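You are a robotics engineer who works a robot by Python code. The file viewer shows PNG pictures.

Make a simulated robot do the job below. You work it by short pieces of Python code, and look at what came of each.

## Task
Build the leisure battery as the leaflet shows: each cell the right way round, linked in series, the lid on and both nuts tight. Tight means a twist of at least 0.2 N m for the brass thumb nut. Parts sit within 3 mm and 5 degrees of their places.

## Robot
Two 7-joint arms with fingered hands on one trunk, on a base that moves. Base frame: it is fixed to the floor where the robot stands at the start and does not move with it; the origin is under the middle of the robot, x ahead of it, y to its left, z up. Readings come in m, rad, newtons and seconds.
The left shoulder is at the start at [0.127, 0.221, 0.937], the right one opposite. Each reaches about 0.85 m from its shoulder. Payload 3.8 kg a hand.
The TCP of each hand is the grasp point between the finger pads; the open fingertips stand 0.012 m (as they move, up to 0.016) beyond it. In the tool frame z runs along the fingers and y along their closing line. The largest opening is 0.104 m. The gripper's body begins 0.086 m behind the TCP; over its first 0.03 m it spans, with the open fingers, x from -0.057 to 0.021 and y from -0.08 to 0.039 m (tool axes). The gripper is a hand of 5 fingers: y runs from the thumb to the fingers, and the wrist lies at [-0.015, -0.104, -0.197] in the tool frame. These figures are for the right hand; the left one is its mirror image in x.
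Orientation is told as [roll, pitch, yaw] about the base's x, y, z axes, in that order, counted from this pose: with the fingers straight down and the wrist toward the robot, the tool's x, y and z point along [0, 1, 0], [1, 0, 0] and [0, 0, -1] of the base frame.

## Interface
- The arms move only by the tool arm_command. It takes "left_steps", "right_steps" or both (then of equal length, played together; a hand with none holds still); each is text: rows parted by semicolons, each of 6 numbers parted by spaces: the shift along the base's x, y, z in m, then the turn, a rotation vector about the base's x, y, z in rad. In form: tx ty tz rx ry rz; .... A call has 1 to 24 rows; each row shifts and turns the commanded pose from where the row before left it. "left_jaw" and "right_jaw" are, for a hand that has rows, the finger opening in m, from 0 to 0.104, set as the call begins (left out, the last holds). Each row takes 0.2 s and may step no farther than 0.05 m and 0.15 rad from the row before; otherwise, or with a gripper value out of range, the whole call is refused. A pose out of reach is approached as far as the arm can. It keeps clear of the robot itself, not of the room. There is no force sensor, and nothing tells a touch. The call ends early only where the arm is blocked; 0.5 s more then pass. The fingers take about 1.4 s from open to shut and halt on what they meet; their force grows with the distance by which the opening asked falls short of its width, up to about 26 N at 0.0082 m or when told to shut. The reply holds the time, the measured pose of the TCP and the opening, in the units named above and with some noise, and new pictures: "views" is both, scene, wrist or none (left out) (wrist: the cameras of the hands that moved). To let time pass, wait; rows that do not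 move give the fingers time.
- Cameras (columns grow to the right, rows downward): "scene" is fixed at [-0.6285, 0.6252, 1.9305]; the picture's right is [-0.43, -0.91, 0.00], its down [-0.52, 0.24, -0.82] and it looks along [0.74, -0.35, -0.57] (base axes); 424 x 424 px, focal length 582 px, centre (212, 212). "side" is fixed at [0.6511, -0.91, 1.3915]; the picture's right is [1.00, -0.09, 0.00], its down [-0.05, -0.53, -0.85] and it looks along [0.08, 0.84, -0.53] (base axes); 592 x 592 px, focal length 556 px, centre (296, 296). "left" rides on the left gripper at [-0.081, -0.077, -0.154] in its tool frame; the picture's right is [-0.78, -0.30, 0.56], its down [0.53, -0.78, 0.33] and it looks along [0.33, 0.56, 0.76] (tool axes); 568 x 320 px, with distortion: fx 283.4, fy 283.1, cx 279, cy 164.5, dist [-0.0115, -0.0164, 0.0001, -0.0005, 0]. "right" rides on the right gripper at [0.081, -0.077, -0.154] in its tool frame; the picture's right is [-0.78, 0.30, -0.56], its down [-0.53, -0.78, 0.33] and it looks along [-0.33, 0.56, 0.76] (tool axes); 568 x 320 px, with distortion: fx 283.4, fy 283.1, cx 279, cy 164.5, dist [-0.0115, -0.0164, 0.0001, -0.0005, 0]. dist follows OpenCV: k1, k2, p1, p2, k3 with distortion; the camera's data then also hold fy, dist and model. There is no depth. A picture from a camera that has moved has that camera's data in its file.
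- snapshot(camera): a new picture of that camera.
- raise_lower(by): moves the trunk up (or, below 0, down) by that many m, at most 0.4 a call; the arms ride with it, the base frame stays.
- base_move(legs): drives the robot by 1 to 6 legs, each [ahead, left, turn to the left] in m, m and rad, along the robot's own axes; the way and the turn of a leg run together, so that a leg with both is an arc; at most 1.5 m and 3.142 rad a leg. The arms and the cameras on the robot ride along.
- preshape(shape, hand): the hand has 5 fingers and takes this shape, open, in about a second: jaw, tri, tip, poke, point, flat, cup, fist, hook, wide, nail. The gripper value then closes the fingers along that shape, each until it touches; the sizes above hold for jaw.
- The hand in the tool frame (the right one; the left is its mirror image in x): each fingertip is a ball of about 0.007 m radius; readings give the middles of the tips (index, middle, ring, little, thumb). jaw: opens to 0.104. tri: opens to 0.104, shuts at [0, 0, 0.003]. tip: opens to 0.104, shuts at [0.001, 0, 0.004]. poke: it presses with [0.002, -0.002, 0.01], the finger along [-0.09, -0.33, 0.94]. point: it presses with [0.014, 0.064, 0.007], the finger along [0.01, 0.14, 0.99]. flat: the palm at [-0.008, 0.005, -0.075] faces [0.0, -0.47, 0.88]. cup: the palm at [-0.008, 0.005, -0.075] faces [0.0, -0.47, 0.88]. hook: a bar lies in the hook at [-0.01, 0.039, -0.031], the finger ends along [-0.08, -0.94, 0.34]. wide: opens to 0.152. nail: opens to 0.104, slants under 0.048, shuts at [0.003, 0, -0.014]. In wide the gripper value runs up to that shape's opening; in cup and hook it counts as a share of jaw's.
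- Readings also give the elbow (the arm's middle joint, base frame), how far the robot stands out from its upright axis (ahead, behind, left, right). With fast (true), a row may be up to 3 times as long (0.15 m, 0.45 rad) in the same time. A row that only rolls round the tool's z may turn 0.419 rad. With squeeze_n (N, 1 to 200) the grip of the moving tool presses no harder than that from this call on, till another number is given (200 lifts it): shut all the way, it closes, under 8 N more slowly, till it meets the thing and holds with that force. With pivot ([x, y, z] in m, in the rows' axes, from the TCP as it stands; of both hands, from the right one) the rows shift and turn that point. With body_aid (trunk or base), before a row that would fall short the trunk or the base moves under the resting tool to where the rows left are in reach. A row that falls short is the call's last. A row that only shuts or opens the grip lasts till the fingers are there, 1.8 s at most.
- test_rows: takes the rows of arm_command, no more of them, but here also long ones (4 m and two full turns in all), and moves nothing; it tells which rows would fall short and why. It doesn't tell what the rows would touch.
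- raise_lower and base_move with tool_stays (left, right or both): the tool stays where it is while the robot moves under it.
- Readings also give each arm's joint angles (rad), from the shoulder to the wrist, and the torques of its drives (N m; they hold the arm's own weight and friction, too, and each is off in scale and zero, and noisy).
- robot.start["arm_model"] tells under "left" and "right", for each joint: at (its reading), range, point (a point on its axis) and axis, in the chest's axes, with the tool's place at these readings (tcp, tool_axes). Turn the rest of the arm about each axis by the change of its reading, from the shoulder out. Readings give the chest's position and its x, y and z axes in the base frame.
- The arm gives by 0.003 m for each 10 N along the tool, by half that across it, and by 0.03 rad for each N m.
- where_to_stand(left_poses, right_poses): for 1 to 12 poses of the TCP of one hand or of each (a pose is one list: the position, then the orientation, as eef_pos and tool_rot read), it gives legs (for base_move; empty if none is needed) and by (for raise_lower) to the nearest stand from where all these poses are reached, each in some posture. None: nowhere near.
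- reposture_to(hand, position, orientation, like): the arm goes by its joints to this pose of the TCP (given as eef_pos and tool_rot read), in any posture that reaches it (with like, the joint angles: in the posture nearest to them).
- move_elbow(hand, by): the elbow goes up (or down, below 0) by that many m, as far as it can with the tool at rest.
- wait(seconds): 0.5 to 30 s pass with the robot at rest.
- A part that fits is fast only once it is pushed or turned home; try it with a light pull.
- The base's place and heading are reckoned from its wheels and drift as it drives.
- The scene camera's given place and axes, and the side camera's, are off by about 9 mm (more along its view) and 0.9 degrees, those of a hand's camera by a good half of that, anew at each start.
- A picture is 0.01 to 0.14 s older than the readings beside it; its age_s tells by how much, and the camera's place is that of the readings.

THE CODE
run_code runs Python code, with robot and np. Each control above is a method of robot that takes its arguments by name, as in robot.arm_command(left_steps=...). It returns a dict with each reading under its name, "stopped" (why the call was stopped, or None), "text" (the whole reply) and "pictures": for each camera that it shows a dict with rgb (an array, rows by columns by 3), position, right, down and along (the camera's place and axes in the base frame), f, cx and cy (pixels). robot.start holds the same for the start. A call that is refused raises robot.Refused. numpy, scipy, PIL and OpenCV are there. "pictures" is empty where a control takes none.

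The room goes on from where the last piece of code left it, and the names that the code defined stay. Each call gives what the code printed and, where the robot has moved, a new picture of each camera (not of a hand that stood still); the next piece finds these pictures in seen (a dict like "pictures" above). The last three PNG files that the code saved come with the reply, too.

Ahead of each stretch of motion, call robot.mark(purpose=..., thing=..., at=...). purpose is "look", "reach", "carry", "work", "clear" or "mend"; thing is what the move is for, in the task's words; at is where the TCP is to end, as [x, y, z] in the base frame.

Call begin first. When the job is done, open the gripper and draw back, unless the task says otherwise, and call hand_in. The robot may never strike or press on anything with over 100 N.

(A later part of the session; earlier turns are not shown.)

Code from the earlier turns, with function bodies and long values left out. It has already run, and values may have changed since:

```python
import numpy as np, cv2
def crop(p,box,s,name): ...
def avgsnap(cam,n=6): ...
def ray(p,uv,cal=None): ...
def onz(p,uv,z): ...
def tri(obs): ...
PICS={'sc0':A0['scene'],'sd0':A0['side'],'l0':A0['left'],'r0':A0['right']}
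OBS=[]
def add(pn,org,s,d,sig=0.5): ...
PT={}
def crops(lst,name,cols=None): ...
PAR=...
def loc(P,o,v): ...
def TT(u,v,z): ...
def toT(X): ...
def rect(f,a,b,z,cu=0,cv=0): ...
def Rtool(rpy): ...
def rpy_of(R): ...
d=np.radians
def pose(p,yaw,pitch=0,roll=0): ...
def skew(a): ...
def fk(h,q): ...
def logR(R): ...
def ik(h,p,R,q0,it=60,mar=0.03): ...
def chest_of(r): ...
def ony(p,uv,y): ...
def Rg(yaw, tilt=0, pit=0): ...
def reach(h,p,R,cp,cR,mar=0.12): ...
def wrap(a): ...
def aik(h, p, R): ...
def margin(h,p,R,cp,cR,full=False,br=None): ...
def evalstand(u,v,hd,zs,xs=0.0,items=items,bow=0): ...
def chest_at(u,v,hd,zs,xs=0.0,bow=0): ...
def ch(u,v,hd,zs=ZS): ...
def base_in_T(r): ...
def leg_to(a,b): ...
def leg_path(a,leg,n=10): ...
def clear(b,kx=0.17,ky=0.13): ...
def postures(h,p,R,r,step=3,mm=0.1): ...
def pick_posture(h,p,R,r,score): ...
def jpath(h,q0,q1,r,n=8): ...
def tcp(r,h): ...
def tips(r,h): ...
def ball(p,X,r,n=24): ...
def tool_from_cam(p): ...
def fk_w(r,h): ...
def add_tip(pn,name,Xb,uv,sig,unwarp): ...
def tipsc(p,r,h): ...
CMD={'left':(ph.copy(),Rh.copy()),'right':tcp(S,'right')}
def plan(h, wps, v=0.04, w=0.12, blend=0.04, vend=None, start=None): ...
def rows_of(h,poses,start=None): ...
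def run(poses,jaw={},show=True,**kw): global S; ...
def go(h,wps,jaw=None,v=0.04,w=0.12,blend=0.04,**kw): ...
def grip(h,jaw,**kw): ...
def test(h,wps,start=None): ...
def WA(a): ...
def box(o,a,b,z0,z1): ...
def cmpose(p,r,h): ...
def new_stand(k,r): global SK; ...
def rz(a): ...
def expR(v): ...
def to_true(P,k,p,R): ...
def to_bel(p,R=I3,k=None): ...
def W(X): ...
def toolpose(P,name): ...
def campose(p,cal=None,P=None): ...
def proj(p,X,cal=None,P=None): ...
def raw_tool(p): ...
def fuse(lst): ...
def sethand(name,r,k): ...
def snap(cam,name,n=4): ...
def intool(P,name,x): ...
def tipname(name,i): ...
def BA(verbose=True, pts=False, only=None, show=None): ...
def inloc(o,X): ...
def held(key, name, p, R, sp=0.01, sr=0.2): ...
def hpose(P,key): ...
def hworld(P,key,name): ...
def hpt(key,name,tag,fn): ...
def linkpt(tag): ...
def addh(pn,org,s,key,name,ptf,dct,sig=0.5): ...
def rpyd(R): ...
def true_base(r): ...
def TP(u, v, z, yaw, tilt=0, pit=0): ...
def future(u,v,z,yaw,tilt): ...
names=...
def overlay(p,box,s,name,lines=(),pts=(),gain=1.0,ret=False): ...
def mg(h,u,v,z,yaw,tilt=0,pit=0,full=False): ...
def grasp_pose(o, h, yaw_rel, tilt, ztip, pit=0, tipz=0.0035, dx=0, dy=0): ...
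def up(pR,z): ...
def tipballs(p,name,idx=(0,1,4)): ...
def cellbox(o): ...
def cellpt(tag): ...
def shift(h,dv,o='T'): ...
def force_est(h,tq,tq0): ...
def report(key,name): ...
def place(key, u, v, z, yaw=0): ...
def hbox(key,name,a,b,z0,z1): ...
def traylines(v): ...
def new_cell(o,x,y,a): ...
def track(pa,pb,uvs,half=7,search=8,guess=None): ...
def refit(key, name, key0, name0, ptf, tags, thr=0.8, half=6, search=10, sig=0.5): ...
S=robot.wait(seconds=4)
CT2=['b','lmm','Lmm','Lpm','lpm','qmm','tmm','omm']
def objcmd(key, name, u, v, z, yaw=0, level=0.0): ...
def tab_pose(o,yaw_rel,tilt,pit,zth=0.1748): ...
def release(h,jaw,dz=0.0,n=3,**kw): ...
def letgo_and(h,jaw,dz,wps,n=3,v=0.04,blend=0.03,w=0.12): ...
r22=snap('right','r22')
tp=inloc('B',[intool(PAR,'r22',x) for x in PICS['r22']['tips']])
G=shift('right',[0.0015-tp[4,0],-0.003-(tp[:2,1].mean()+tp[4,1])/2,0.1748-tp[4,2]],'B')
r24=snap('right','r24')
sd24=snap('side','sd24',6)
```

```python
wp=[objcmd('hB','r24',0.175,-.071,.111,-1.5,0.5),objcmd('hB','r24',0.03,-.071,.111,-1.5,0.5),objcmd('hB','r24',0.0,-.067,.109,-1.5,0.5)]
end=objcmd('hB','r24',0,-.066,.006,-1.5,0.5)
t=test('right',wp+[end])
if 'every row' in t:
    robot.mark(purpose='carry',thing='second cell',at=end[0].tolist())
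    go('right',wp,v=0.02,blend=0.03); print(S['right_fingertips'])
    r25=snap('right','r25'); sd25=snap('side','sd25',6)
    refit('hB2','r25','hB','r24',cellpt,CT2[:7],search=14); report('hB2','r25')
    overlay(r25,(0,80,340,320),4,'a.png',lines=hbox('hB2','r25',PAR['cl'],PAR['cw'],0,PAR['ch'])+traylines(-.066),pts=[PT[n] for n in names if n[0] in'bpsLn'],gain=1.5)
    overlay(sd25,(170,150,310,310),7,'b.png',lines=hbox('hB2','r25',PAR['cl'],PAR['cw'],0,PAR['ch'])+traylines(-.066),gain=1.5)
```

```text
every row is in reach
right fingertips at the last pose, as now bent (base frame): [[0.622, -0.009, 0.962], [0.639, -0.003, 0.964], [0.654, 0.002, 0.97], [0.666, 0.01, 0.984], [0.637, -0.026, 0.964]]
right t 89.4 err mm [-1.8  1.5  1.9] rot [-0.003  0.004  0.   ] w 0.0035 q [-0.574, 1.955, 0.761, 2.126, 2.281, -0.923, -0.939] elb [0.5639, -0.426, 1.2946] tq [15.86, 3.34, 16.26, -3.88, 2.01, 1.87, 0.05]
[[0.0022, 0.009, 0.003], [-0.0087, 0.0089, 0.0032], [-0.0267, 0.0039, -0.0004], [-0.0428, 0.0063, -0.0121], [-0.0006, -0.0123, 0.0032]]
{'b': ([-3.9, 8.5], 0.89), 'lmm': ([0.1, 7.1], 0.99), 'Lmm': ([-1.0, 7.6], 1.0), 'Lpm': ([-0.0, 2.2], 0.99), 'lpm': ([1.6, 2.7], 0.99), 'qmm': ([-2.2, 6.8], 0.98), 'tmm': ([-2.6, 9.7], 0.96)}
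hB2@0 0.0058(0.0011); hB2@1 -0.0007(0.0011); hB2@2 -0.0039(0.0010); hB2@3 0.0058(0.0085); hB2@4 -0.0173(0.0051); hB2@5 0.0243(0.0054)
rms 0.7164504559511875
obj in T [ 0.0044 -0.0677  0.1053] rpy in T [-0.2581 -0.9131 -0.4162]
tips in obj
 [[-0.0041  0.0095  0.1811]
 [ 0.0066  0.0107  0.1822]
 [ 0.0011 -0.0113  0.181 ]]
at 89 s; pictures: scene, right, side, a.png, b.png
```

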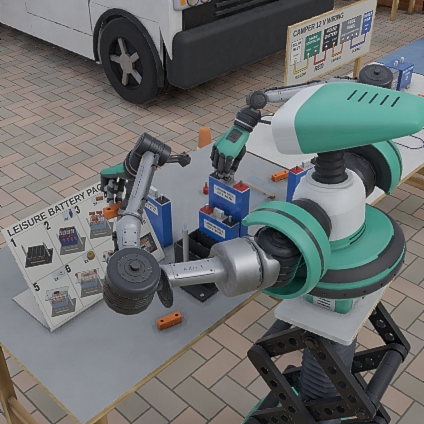

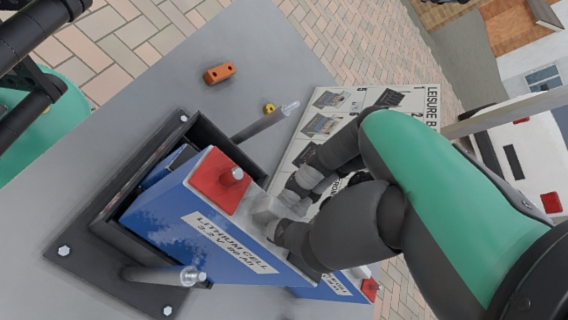

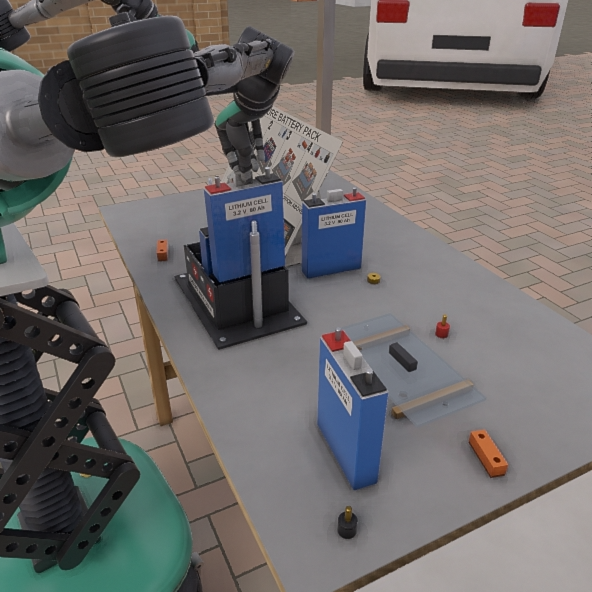

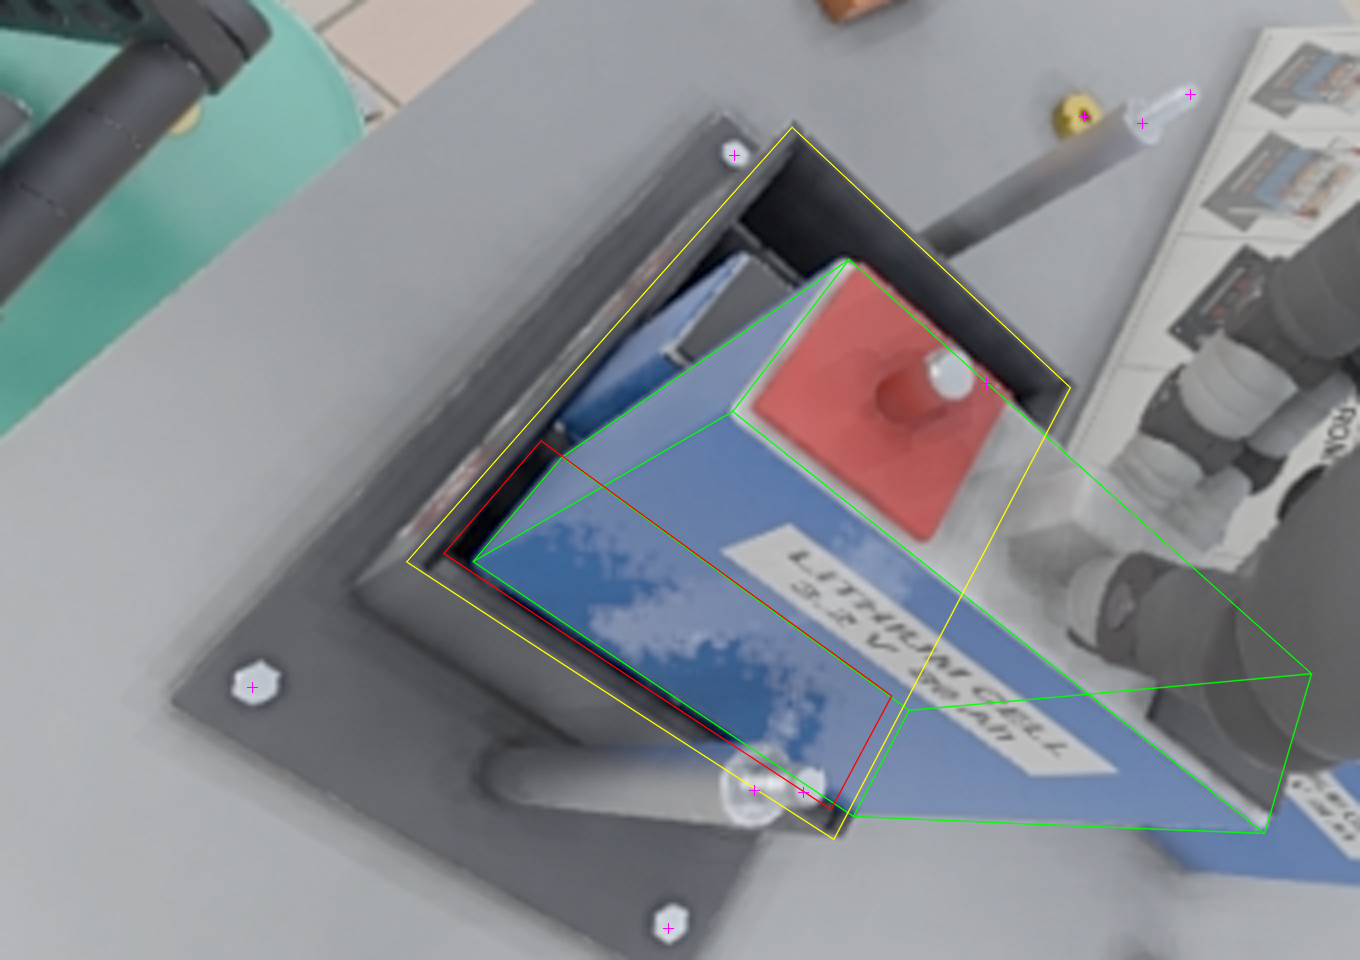

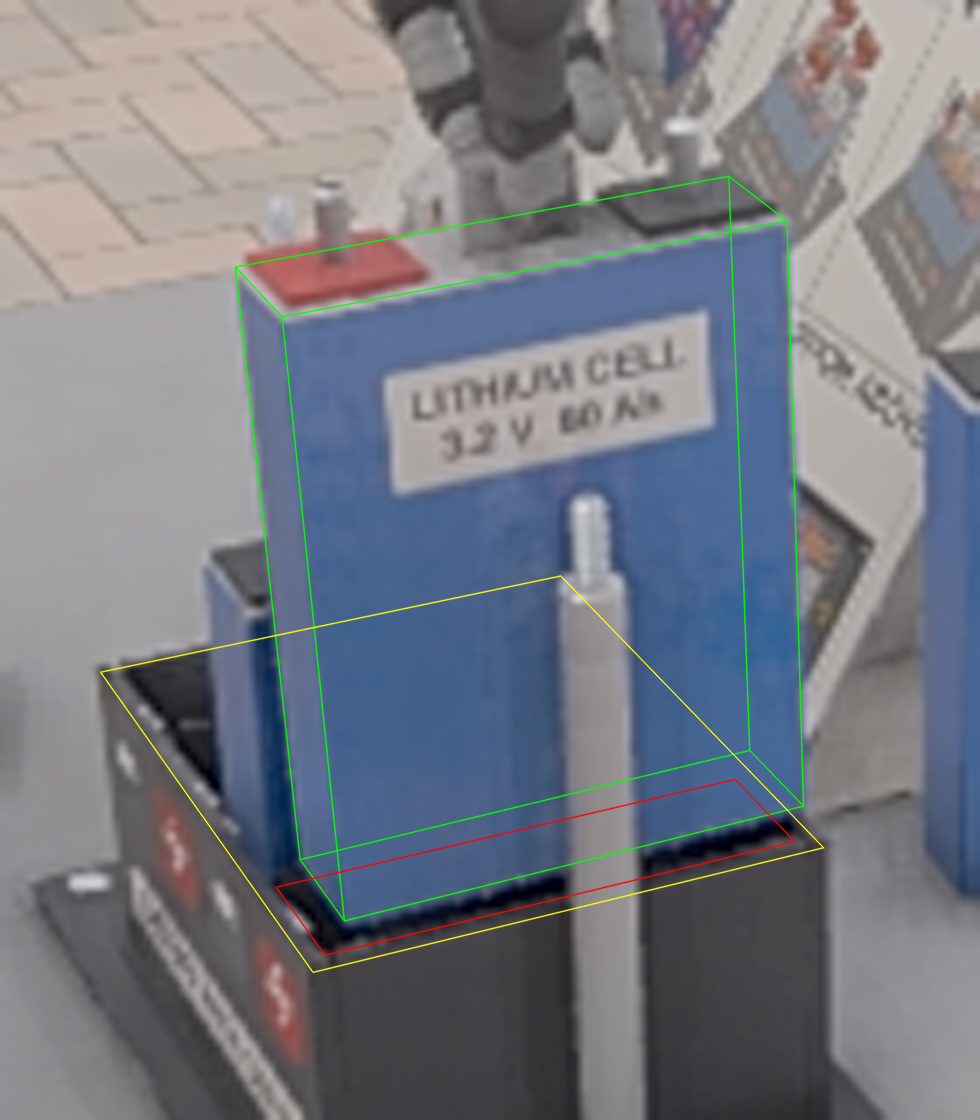

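```python
addh('sd25',(170,150),7,'hB2','r25',cellpt,dict(omm=(343,922),opm=(803,806),Lmm=(384,376),lmm=(395,496),Lpm=(707,310),lpm=(714,426),b=(329,190),r=(682,127)),0.5)
addh('r25',(0,80),4,'hB2','r25',cellpt,dict(omm=(474,562)),0.6)
add('r25',(0,80),4,dict(bFR=(256,683),bBR=(671,923),bFL=(735,153),sR=(755,786),pR=(807,786)),0.5)
BA(only=['r25','sd25'],show=['hB2@']); report('hB2','r25')
a=objcmd('hB2','r25',0,-.066,.099); a2=objcmd('hB2','r25',0,-.066,.088)
b=objcmd('hB2','r25',0,-.066,.003); p,R=hworld(PAR,'hB2','r25'); lean=(R@[0,0,.17]); lean[2]=0
b=(b[0]-0.7*lean,b[1]); print(a[0]-CMD['right'][0],lean)
mid=((CMD['right'][0]*.35+a[0]*.65)+[0,0,.001],a[1])
tq0=np.array(S['right_joint torques'])
poses=[mid,a,a2]+[(a2[0]+(b[0]-a2[0])*s,a[1]) for s in(.17,.36,.55,.72,.85,.94,1.0)]
run({'right':poses})
print(S['right_fingertips'],force_est('right',S['right_joint torques'],tq0))
r26=snap('right','r26'); sd26=snap('side','sd26',6)
refit('hB3','r26','hB2','r25',cellpt,CT2[:7],search=14); report('hB3','r26')
crop(sd26,(170,150,310,310),7,'b.png')
```

```text
hB2@0 0.0056(0.0004); hB2@1 -0.0003(0.0005); hB2@2 -0.0034(0.0005); hB2@3 0.0081(0.0033); hB2@4 -0.0175(0.0024); hB2@5 0.0325(0.0036)
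rms 0.4278946262052363
obj in T [ 0.0042 -0.0685  0.1059] rpy in T [-0.1844 -0.914   0.0256]
tips in obj
 [[-0.0038  0.0096  0.1807]
 [ 0.007   0.0106  0.1818]
 [ 0.0012 -0.0113  0.1806]]
[-0.0049  0.0008 -0.0069] [-0.0027 -0.0005  0.    ]
STOPPED stopped in row 7 (right hand): the arm was blocked; the commanded pose is now the measured one bout the tool's z of: [0.873, -2.793]
trunk travel left (down, up): [-0.281, 0.176]
robot x, y, heading: [0.2045, -0.078, 0.527]
stands out: [0.525, 0.369, 0.538, 0.562]
chest position: [0.2018, -0.0769, 1.2069]
chest axes: [[0.8589, 0.5048, -0.0862], [-0.5067, 0.8621, -0.0003], [0.0742, 0.0439, 0.9963]]
stopped in row 7 (right hand): the arm was blocked; the commanded pose is now the measured one
[[0.0038, 0.0088, 0.0031], [-0.01, 0.0073, 0.0044], [-0.0267, 0.0039, -0.0004], [-0.0428, 0.0063, -0.0121], [-0.0006, -0.0123, 0.0032]] (np.float64(-19.35838036496625), array([  2.9574,   0.3875, -20.6153]))
{'b': ([6.8, -0.7], 0.96), 'lmm': ([2.3, -2.8], 0.97), 'Lmm': ([3.4, -2.0], 0.99), 'Lpm': ([2.0, -2.0], 0.99), 'lpm': ([1.2, -2.7], 0.99), 'qmm': ([5.3, -0.6], 0.99), 'tmm': ([5.0, -1.5], 0.97)}
hB3@0 -0.0058(0.0010); hB3@1 0.0024(0.0011); hB3@2 0.0036(0.0010); hB3@3 0.0100(0.0078); hB3@4 0.0394(0.0049); hB3@5 0.0124(0.0049)
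rms 0.5571018539512672
obj in T [ 0.0036 -0.0578  0.0995] rpy in T [ 1.0358 -0.2254  0.2316]
tips in obj
 [[-0.0064  0.0086  0.1766]
 [ 0.0075  0.0084  0.1775]
 [-0.0001 -0.012   0.1773]]
at 91 s; pictures: scene, right, side, b.png
```

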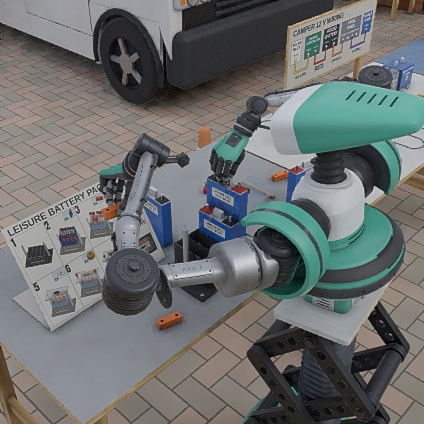

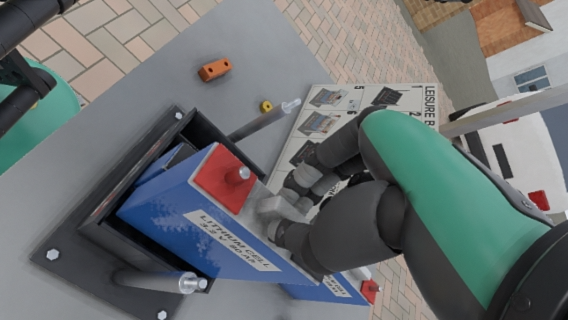

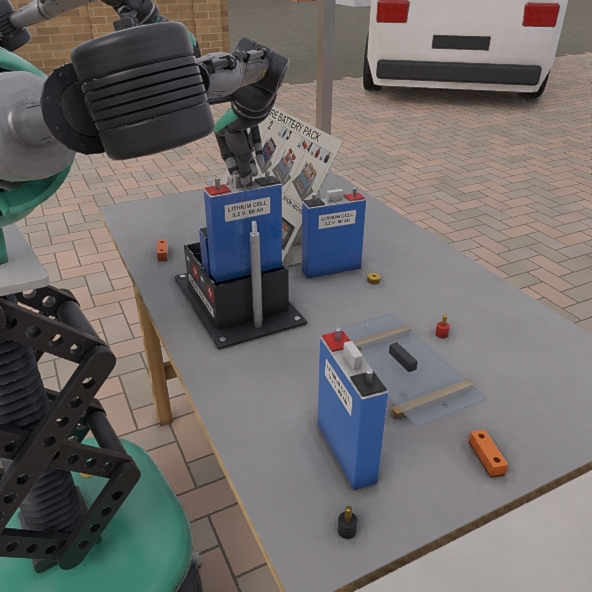

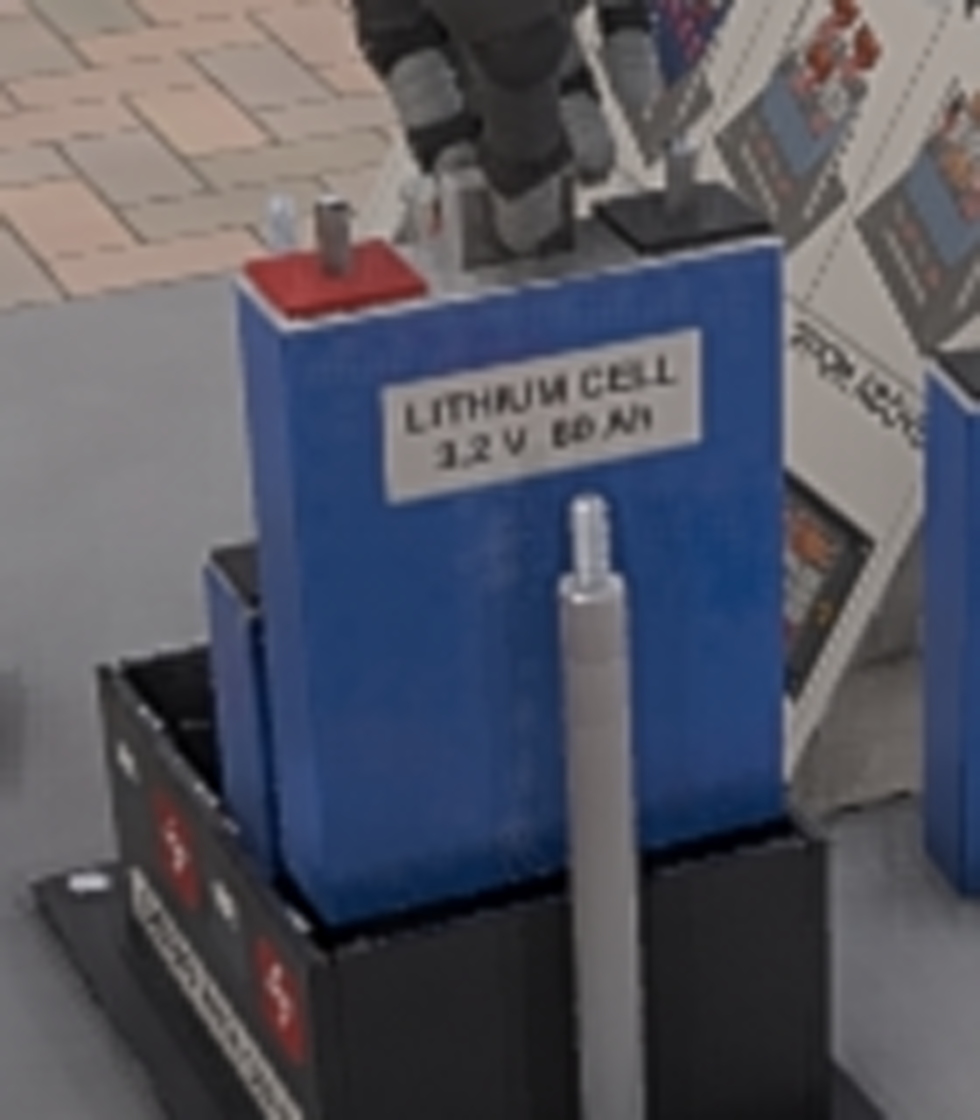

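```python
print(S['text'][:1500])
overlay(r26,(20,90,340,320),4,'a.png',lines=hbox('hB3','r26',PAR['cl'],PAR['cw'],0,PAR['ch'])+traylines(-.066),pts=[PT[n] for n in names if n[0] in'bpsLn'],gain=1.5)
crop(r26,(20,90,340,320),4,'b.png')
```

```text
time: 91.1
left_eef_pos: [0.5082, 0.3436, 1.1405]
left_tool_rot: [0.345, 0.003, 0.13]
left_width: 0.0154
left_shape: tri
left_fingertips: [[-0.0085, 0.0147, 0.004], [0.0098, 0.0142, 0.0044], [0.0252, -0.0042, -0.0664], [0.0373, -0.0063, -0.0716], [-0.0007, -0.0176, 0.0031]]
left_joint angles: [1.857, 1.107, -1.375, 2.164, 1.222, -1.487, 0.531]
left_joint torques: [17.91, -1.13, 5.67, -1.47, -0.65, 0.48, -0.13]
left_elbow: [0.1273, 0.4251, 1.2436]
right_eef_pos: [0.6326, -0.0123, 1.0603]
right_tool_rot: [-0.165, -0.014, 2.049]
right_width: 0.0038
right_shape: jaw
right_fingertips: [[0.0038, 0.0088, 0.0031], [-0.01, 0.0073, 0.0044], [-0.0267, 0.0039, -0.0004], [-0.0428, 0.0063, -0.0121], [-0.0006, -0.0123, 0.0032]]
right_joint angles: [-0.576, 1.944, 0.738, 2.161, 2.238, -0.864, -0.925]
right_joint torques: [8.91, 3.28, 8.92, -2.7, 0.39, 1.01, -0.09]
right_elbow: [0.5639, -0.4266, 1.292]
right joints allow a turn about the tool's z of: [0.873, -2.793]
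trunk travel left (down, up): [-0.281, 0.176]
robot x, y, heading: [0.2045, -0.078, 0.527]
stands out: [0.525, 0.369, 0.538, 0.562]
chest position: [0.2018, -0.0769, 1.2069]
chest axes: [[0.8589, 0.5048, -0.0862], [-0.5067, 0.8621, -0.0003], [0.0742, 0.0439, 0.9963]]
stopped in row 7 (right hand): the arm was blocked; the commanded pose is now the measured one
at 91 s; pictures: a.png, b.png
```

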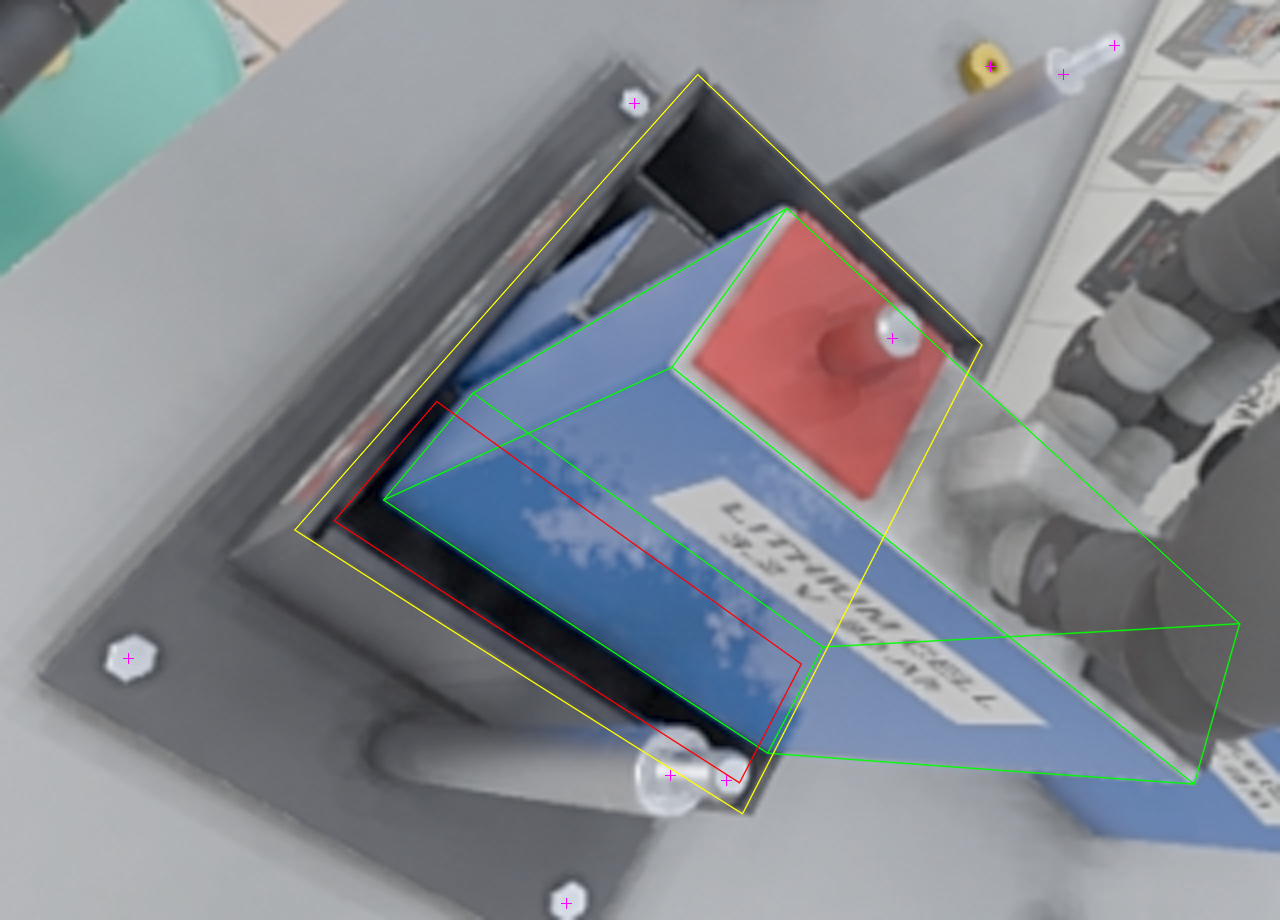

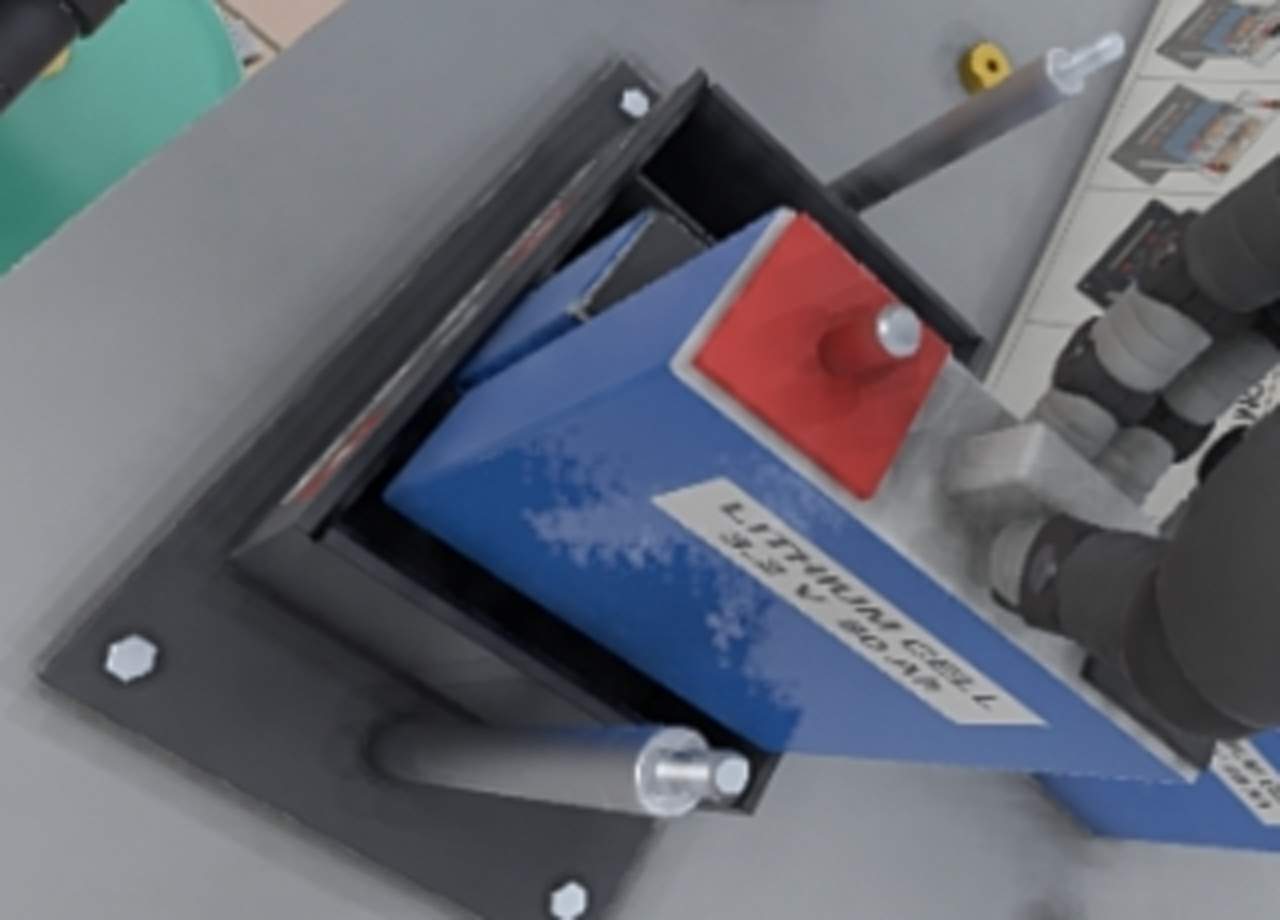

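```python
add('r26',(20,90),4,dict(bFR=(131,658),bBR=(569,901),bFL=(634,102),sR=(672,771),pR=(732,774),sL=(1064,72)),0.5)
addh('r26',(20,90),4,'hB3','r26',cellpt,dict(omm=(384,498),opm=(768,752),tpm=(1193,780),tmp=(787,206)),0.5)
addh('sd26',(170,150),7,'hB3','r26',cellpt,dict(omm=(326,925),opm=(783,817),Lmm=(382,385),lmm=(390,505),Lpm=(700,327),lpm=(703,441),b=(332,204)),0.5)
BA(only=['r26','sd26'],show=['hB3@']); report('hB3','r26')
p,R=hworld(PAR,'hB3','r26'); tab=toT(p+R@[0,0,.177]); print(tab)
robot.mark(purpose='mend',thing='second cell',at=shift('right',[-tab[0],-.0655-tab[1],.012])[0].tolist())
go('right',[shift('right',[0,0,.008]),shift('right',[-tab[0],-.0655-tab[1],.012])],v=0.004,blend=0.003)
print(S['right_fingertips'])
r27=snap('right','r27'); sd27=snap('side','sd27',6)
CT3=['b','lmm','Lmm','Lpm','lpm','qmm','tmm','omm','tpm','tmp']
refit('hB4','r27','hB3','r26',cellpt,CT3,search=12,thr=0.85); report('hB4','r27')
overlay(r27,(20,90,340,320),4,'a.png',lines=hbox('hB4','r27',PAR['cl'],PAR['cw'],0,PAR['ch'])+traylines(-.066),pts=[PT[n] for n in names if n[0] in'bpsLn'],gain=1.5)
overlay(sd27,(170,150,310,310),7,'b.png',lines=hbox('hB4','r27',PAR['cl'],PAR['cw'],0,PAR['ch'])+traylines(-.066),gain=1.5)
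```

```text
hB3@0 -0.0063(0.0004); hB3@1 0.0027(0.0003); hB3@2 0.0037(0.0004); hB3@3 0.0114(0.0025); hB3@4 0.0418(0.0019); hB3@5 0.0146(0.0028)
rms 0.6651112777325022
obj in T [ 0.0031 -0.0584  0.0997] rpy in T [ 1.1418 -0.0458  0.3186]
tips in obj
 [[-0.0063  0.0086  0.1765]
 [ 0.0076  0.0083  0.1774]
 [-0.     -0.0121  0.1772]]
[ 0.003  -0.0619  0.2766]
right t 93.6 err mm [-0.9 -1.7 -7.4] rot [-0.     0.007 -0.005] w 0.0028 q [-0.56, 1.925, 0.737, 2.164, 2.239, -0.89, -0.923] elb [0.5593, -0.4322, 1.2892] tq [15.0, 3.09, 15.95, -3.57, 1.82, 1.91, -0.06]
[[0.0071, 0.0085, 0.0034], [-0.0093, 0.0095, 0.0062], [-0.0267, 0.0039, -0.0004], [-0.0428, 0.0063, -0.0121], [-0.0032, -0.0118, 0.0032]]
{'b': ([-10.5, 12.0], 0.68), 'lmm': ([-7.0, -10.6], 0.69), 'Lmm': ([12.0, 0.7], 0.63), 'Lpm': ([0.4, -3.5], 0.96), 'lpm': ([-2.6, -2.2], 0.94), 'qmm': ([-4.6, 12.0], 0.95), 'tmm': ([1.0, -3.3], 0.59), 'omm': ([-2.0, 2.0], 0.63), 'tpm': ([-5.6, -11.1], 0.51), 'tmp': ([-12.0, 12.0], 0.61)}
hB4@0 0.0026(0.0065); hB4@1 0.0011(0.0060); hB4@2 -0.0089(0.0066); hB4@3 0.0142(0.0369); hB4@4 0.0054(0.0197); hB4@5 0.1127(0.0293)
res r27 hB4_r27_Lpm [-2.2615  1.8724]
res r27 hB4_r27_lpm [ 1.911  -0.2828]
rms 2.920916822483849
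obj in T [ 0.001  -0.0617  0.096 ] rpy in T [1.9998 0.3104 6.7368]
tips in obj
 [[-0.0121  0.0108  0.1843]
 [ 0.0046  0.0115  0.1843]
 [-0.0024 -0.0097  0.1866]]
at 94 s; pictures: scene, right, side, a.png, b.png
```

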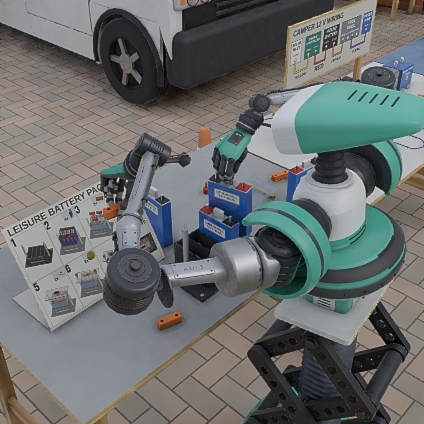

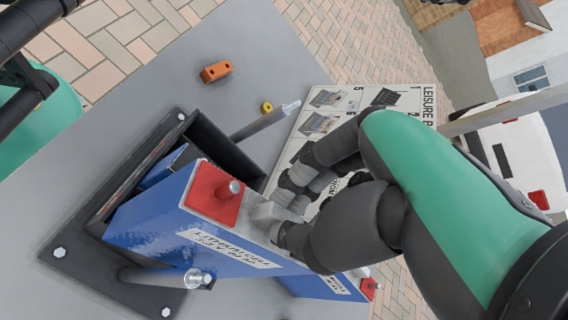

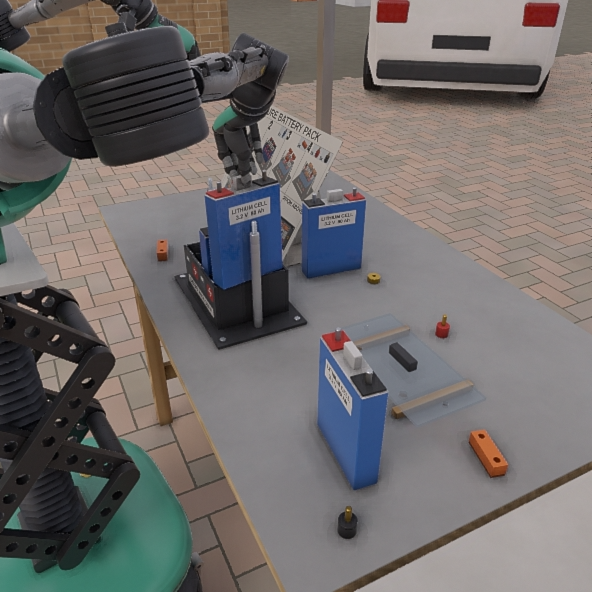

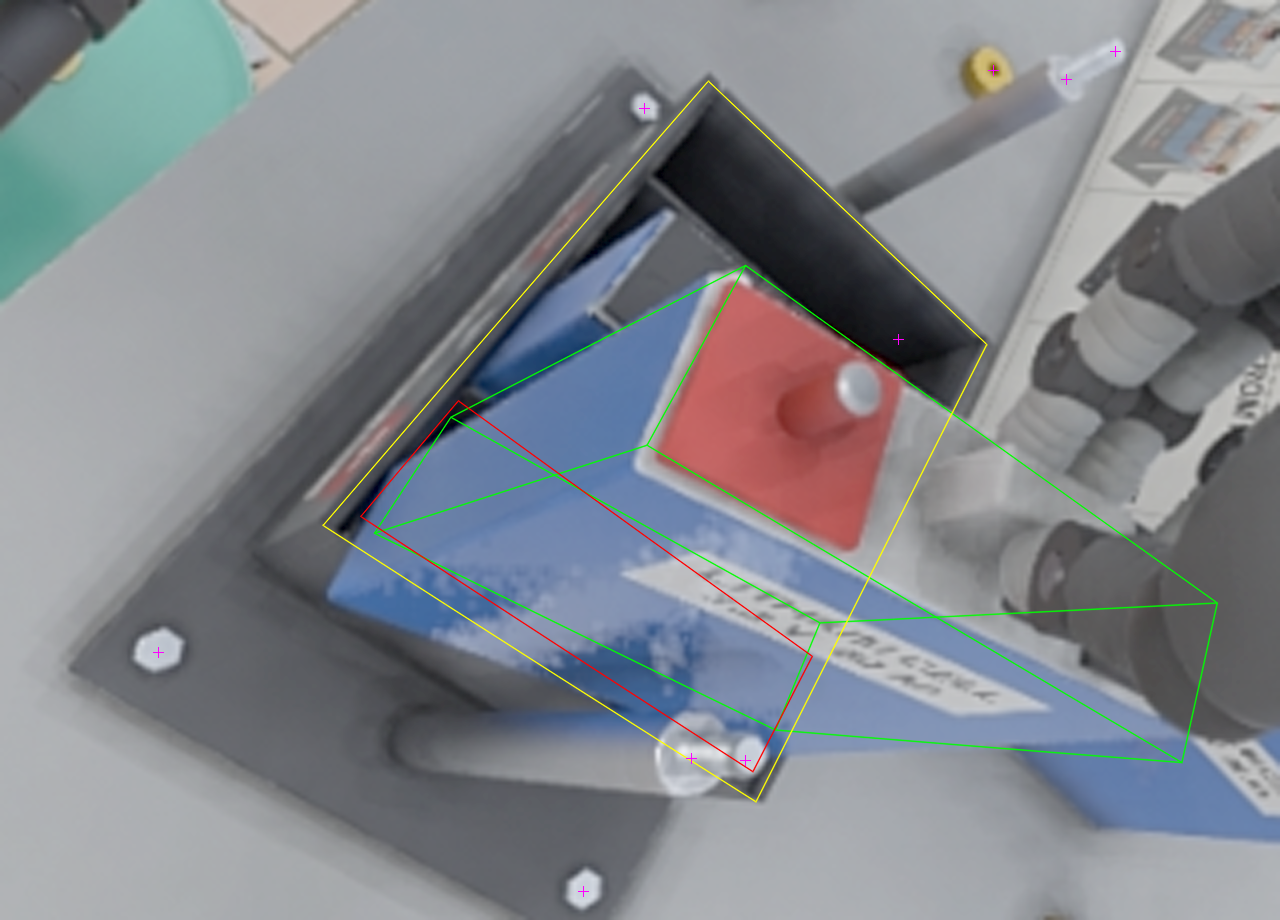

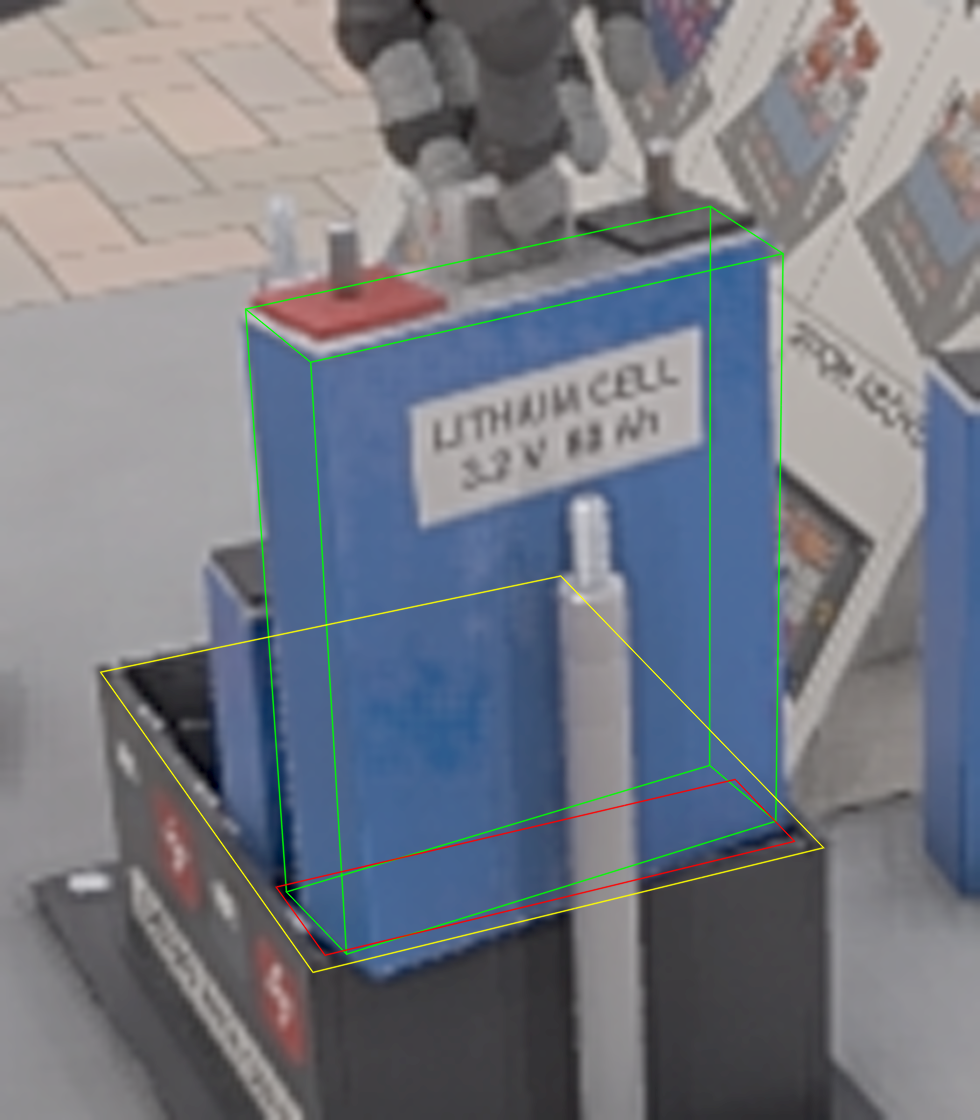

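```python
OBS[:]=[o for o in OBS if not o[1].startswith('hB4_')]
addh('r27',(20,90),4,'hB4','r27',cellpt,dict(b=(859,388),tmp=(718,270),tmm=(636,463),omm=(327,596),lmm=(622,575),Lmm=(701,550),Lpm=(1052,707),lpm=(962,716),qmm=(860,547),qmp=(903,376)),0.5)
addh('sd27',(170,150),7,'hB4','r27',cellpt,dict(b=(343,229),r=(659,146),tmm=(322,357),tpm=(768,234),omm=(381,981),Lmm=(409,408),lmm=(420,529),Lpm=(699,325),lpm=(702,443)),0.5)
add('r27',(20,90),4,dict(bFR=(159,650),bBR=(584,888),bFL=(645,107),sR=(692,755),pR=(749,755),sL=(1067,78)),0.5)
BA(only=['r27','sd27'],show=['hB4@']); report('hB4','r27')
p,R=hworld(PAR,'hB4','r27')
for sx in(-1,1):
    for sy in(1,-1): print(sx,sy,toT(p+R@[sx*PAR['cl'],sy*PAR['cw'],0]))
print(toT(p+R@[0,0,.177]))
crop(r27,(220,140,340,270),10,'a.png'); crop(sd27,(215,140,285,205),14,'b.png')
```

```text
hB4@0 0.0011(0.0005); hB4@1 -0.0132(0.0005); hB4@2 -0.0045(0.0005); hB4@3 -0.0705(0.0035); hB4@4 0.0025(0.0024); hB4@5 0.1932(0.0034)
res r27 hB4_r27_qmp [0.2379 1.4937]
res sd27 hB4_r27_omm [-0.5107 -1.052 ]
rms 0.9122773063929812
obj in T [ 0.0001 -0.0768  0.0993] rpy in T [-2.8151  0.4644 11.3622]
tips in obj
 [[-0.008   0.0102  0.1813]
 [ 0.0087  0.0095  0.1813]
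 [ 0.     -0.0111  0.1818]]
-1 1 [-0.0663 -0.0725  0.0989]
-1 -1 [-0.0594 -0.1065  0.1006]
1 1 [ 0.0597 -0.0472  0.0979]
1 -1 [ 0.0666 -0.0811  0.0996]
[-0.0002 -0.068   0.2761]
at 94 s; pictures: a.png, b.png
```

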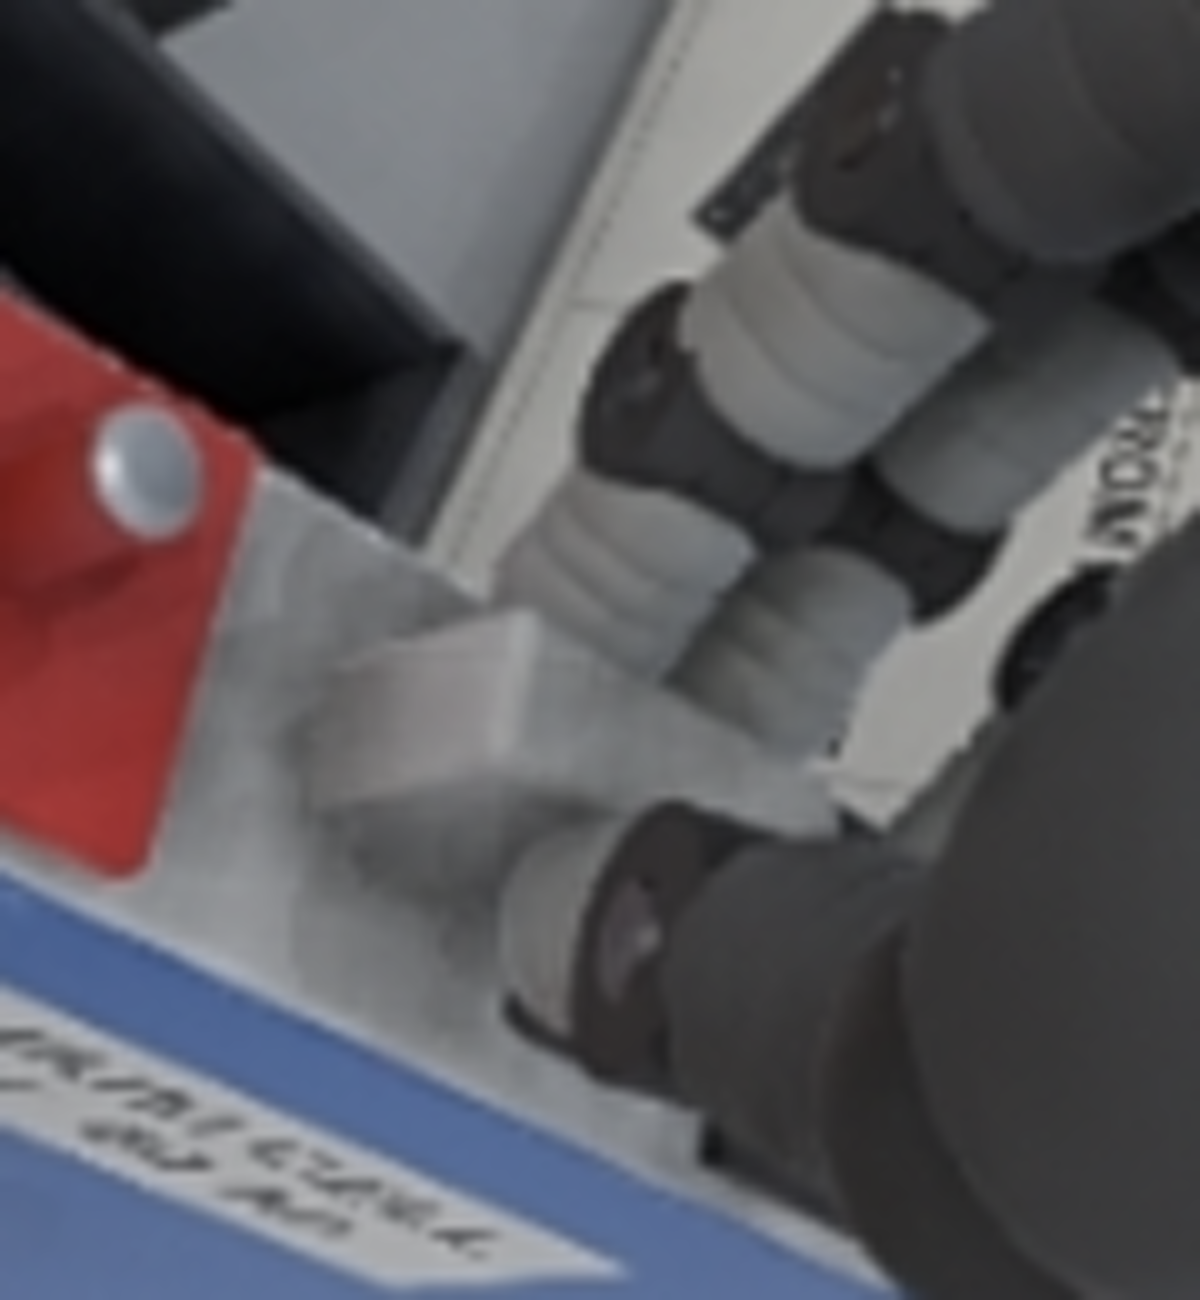

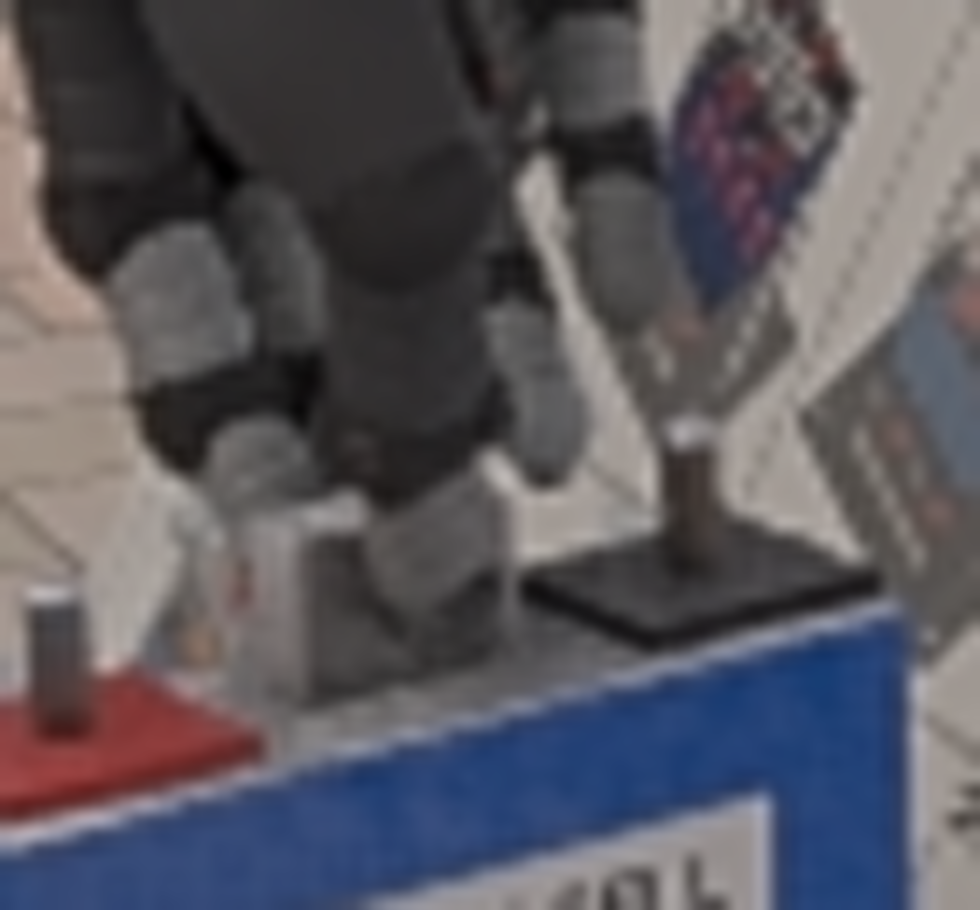

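```python
tq0=np.array(S['right_joint torques'])
robot.mark(purpose='mend',thing='second cell',at=shift('right',[0,0,-.009])[0].tolist())
go('right',[shift('right',[0,0,-.009])],v=0.004)
print(S['right_fingertips'],force_est('right',S['right_joint torques'],tq0))
r28=snap('right','r28'); sd28=snap('side','sd28',6)
refit('hB5','r28','hB4','r27',cellpt,CT3,search=12,thr=0.85); report('hB5','r28')
p,R=hworld(PAR,'hB5','r28')
for sx in(-1,1):
    for sy in(1,-1): print(sx,sy,toT(p+R@[sx*PAR['cl'],sy*PAR['cw'],0]))
overlay(r28,(20,90,340,320),4,'a.png',lines=hbox('hB5','r28',PAR['cl'],PAR['cw'],0,PAR['ch']),gain=1.5)
overlay(sd28,(170,150,310,310),7,'b.png',lines=hbox('hB5','r28',PAR['cl'],PAR['cw'],0,PAR['ch']),gain=1.5)
```

```text
right t 94.9 err mm [-1.8 -0.1  1. ] rot [ 0.006 -0.    -0.005] w 0.0038 q [-0.565, 1.925, 0.735, 2.164, 2.234, -0.88, -0.927] elb [0.5563, -0.4353, 1.2872] tq [7.8, 4.4, 6.88, -1.96, -0.01, -0.14, -0.04]
[[0.006, 0.0077, 0.0014], [-0.0097, 0.0095, 0.0053], [-0.0267, 0.0039, -0.0004], [-0.0428, 0.0063, -0.0121], [-0.0035, -0.0121, 0.0031]] (np.float64(-22.71138141258127), array([  1.9702,  -2.6735, -22.4947]))
{'b': ([2.2, -1.3], 0.96), 'lmm': ([0.3, -0.9], 0.98), 'Lmm': ([0.8, -1.0], 0.97), 'Lpm': ([0.1, 0.3], 0.98), 'lpm': ([0.7, 0.7], 0.98), 'qmm': ([1.7, -0.9], 0.99), 'tmm': ([1.8, -1.7], 0.99), 'omm': ([-1.1, -0.2], 0.98), 'tmp': ([1.2, -0.7], 0.88)}
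hB5@0 -0.0016(0.0005); hB5@1 -0.0009(0.0005); hB5@2 0.0016(0.0009); hB5@3 -0.0038(0.0035); hB5@4 0.0088(0.0027); hB5@5 -0.0090(0.0041)
res r28 hB5_r28_Lpm [1.1289 0.3091]
res r28 hB5_r28_lpm [-1.2235 -0.3538]
rms 1.107654237960358
obj in T [-0.0007 -0.0748  0.1004] rpy in T [-2.9788  0.5381 10.7546]
tips in obj
 [[-0.0074  0.0093  0.1818]
 [ 0.0088  0.0097  0.1808]
 [ 0.0004 -0.0112  0.1803]]
-1 1 [-0.067  -0.0698  0.1001]
-1 -1 [-0.0606 -0.1037  0.1019]
1 1 [ 0.0592 -0.0458  0.0989]
1 -1 [ 0.0657 -0.0798  0.1007]
at 95 s; pictures: scene, side, a.png, b.png
```

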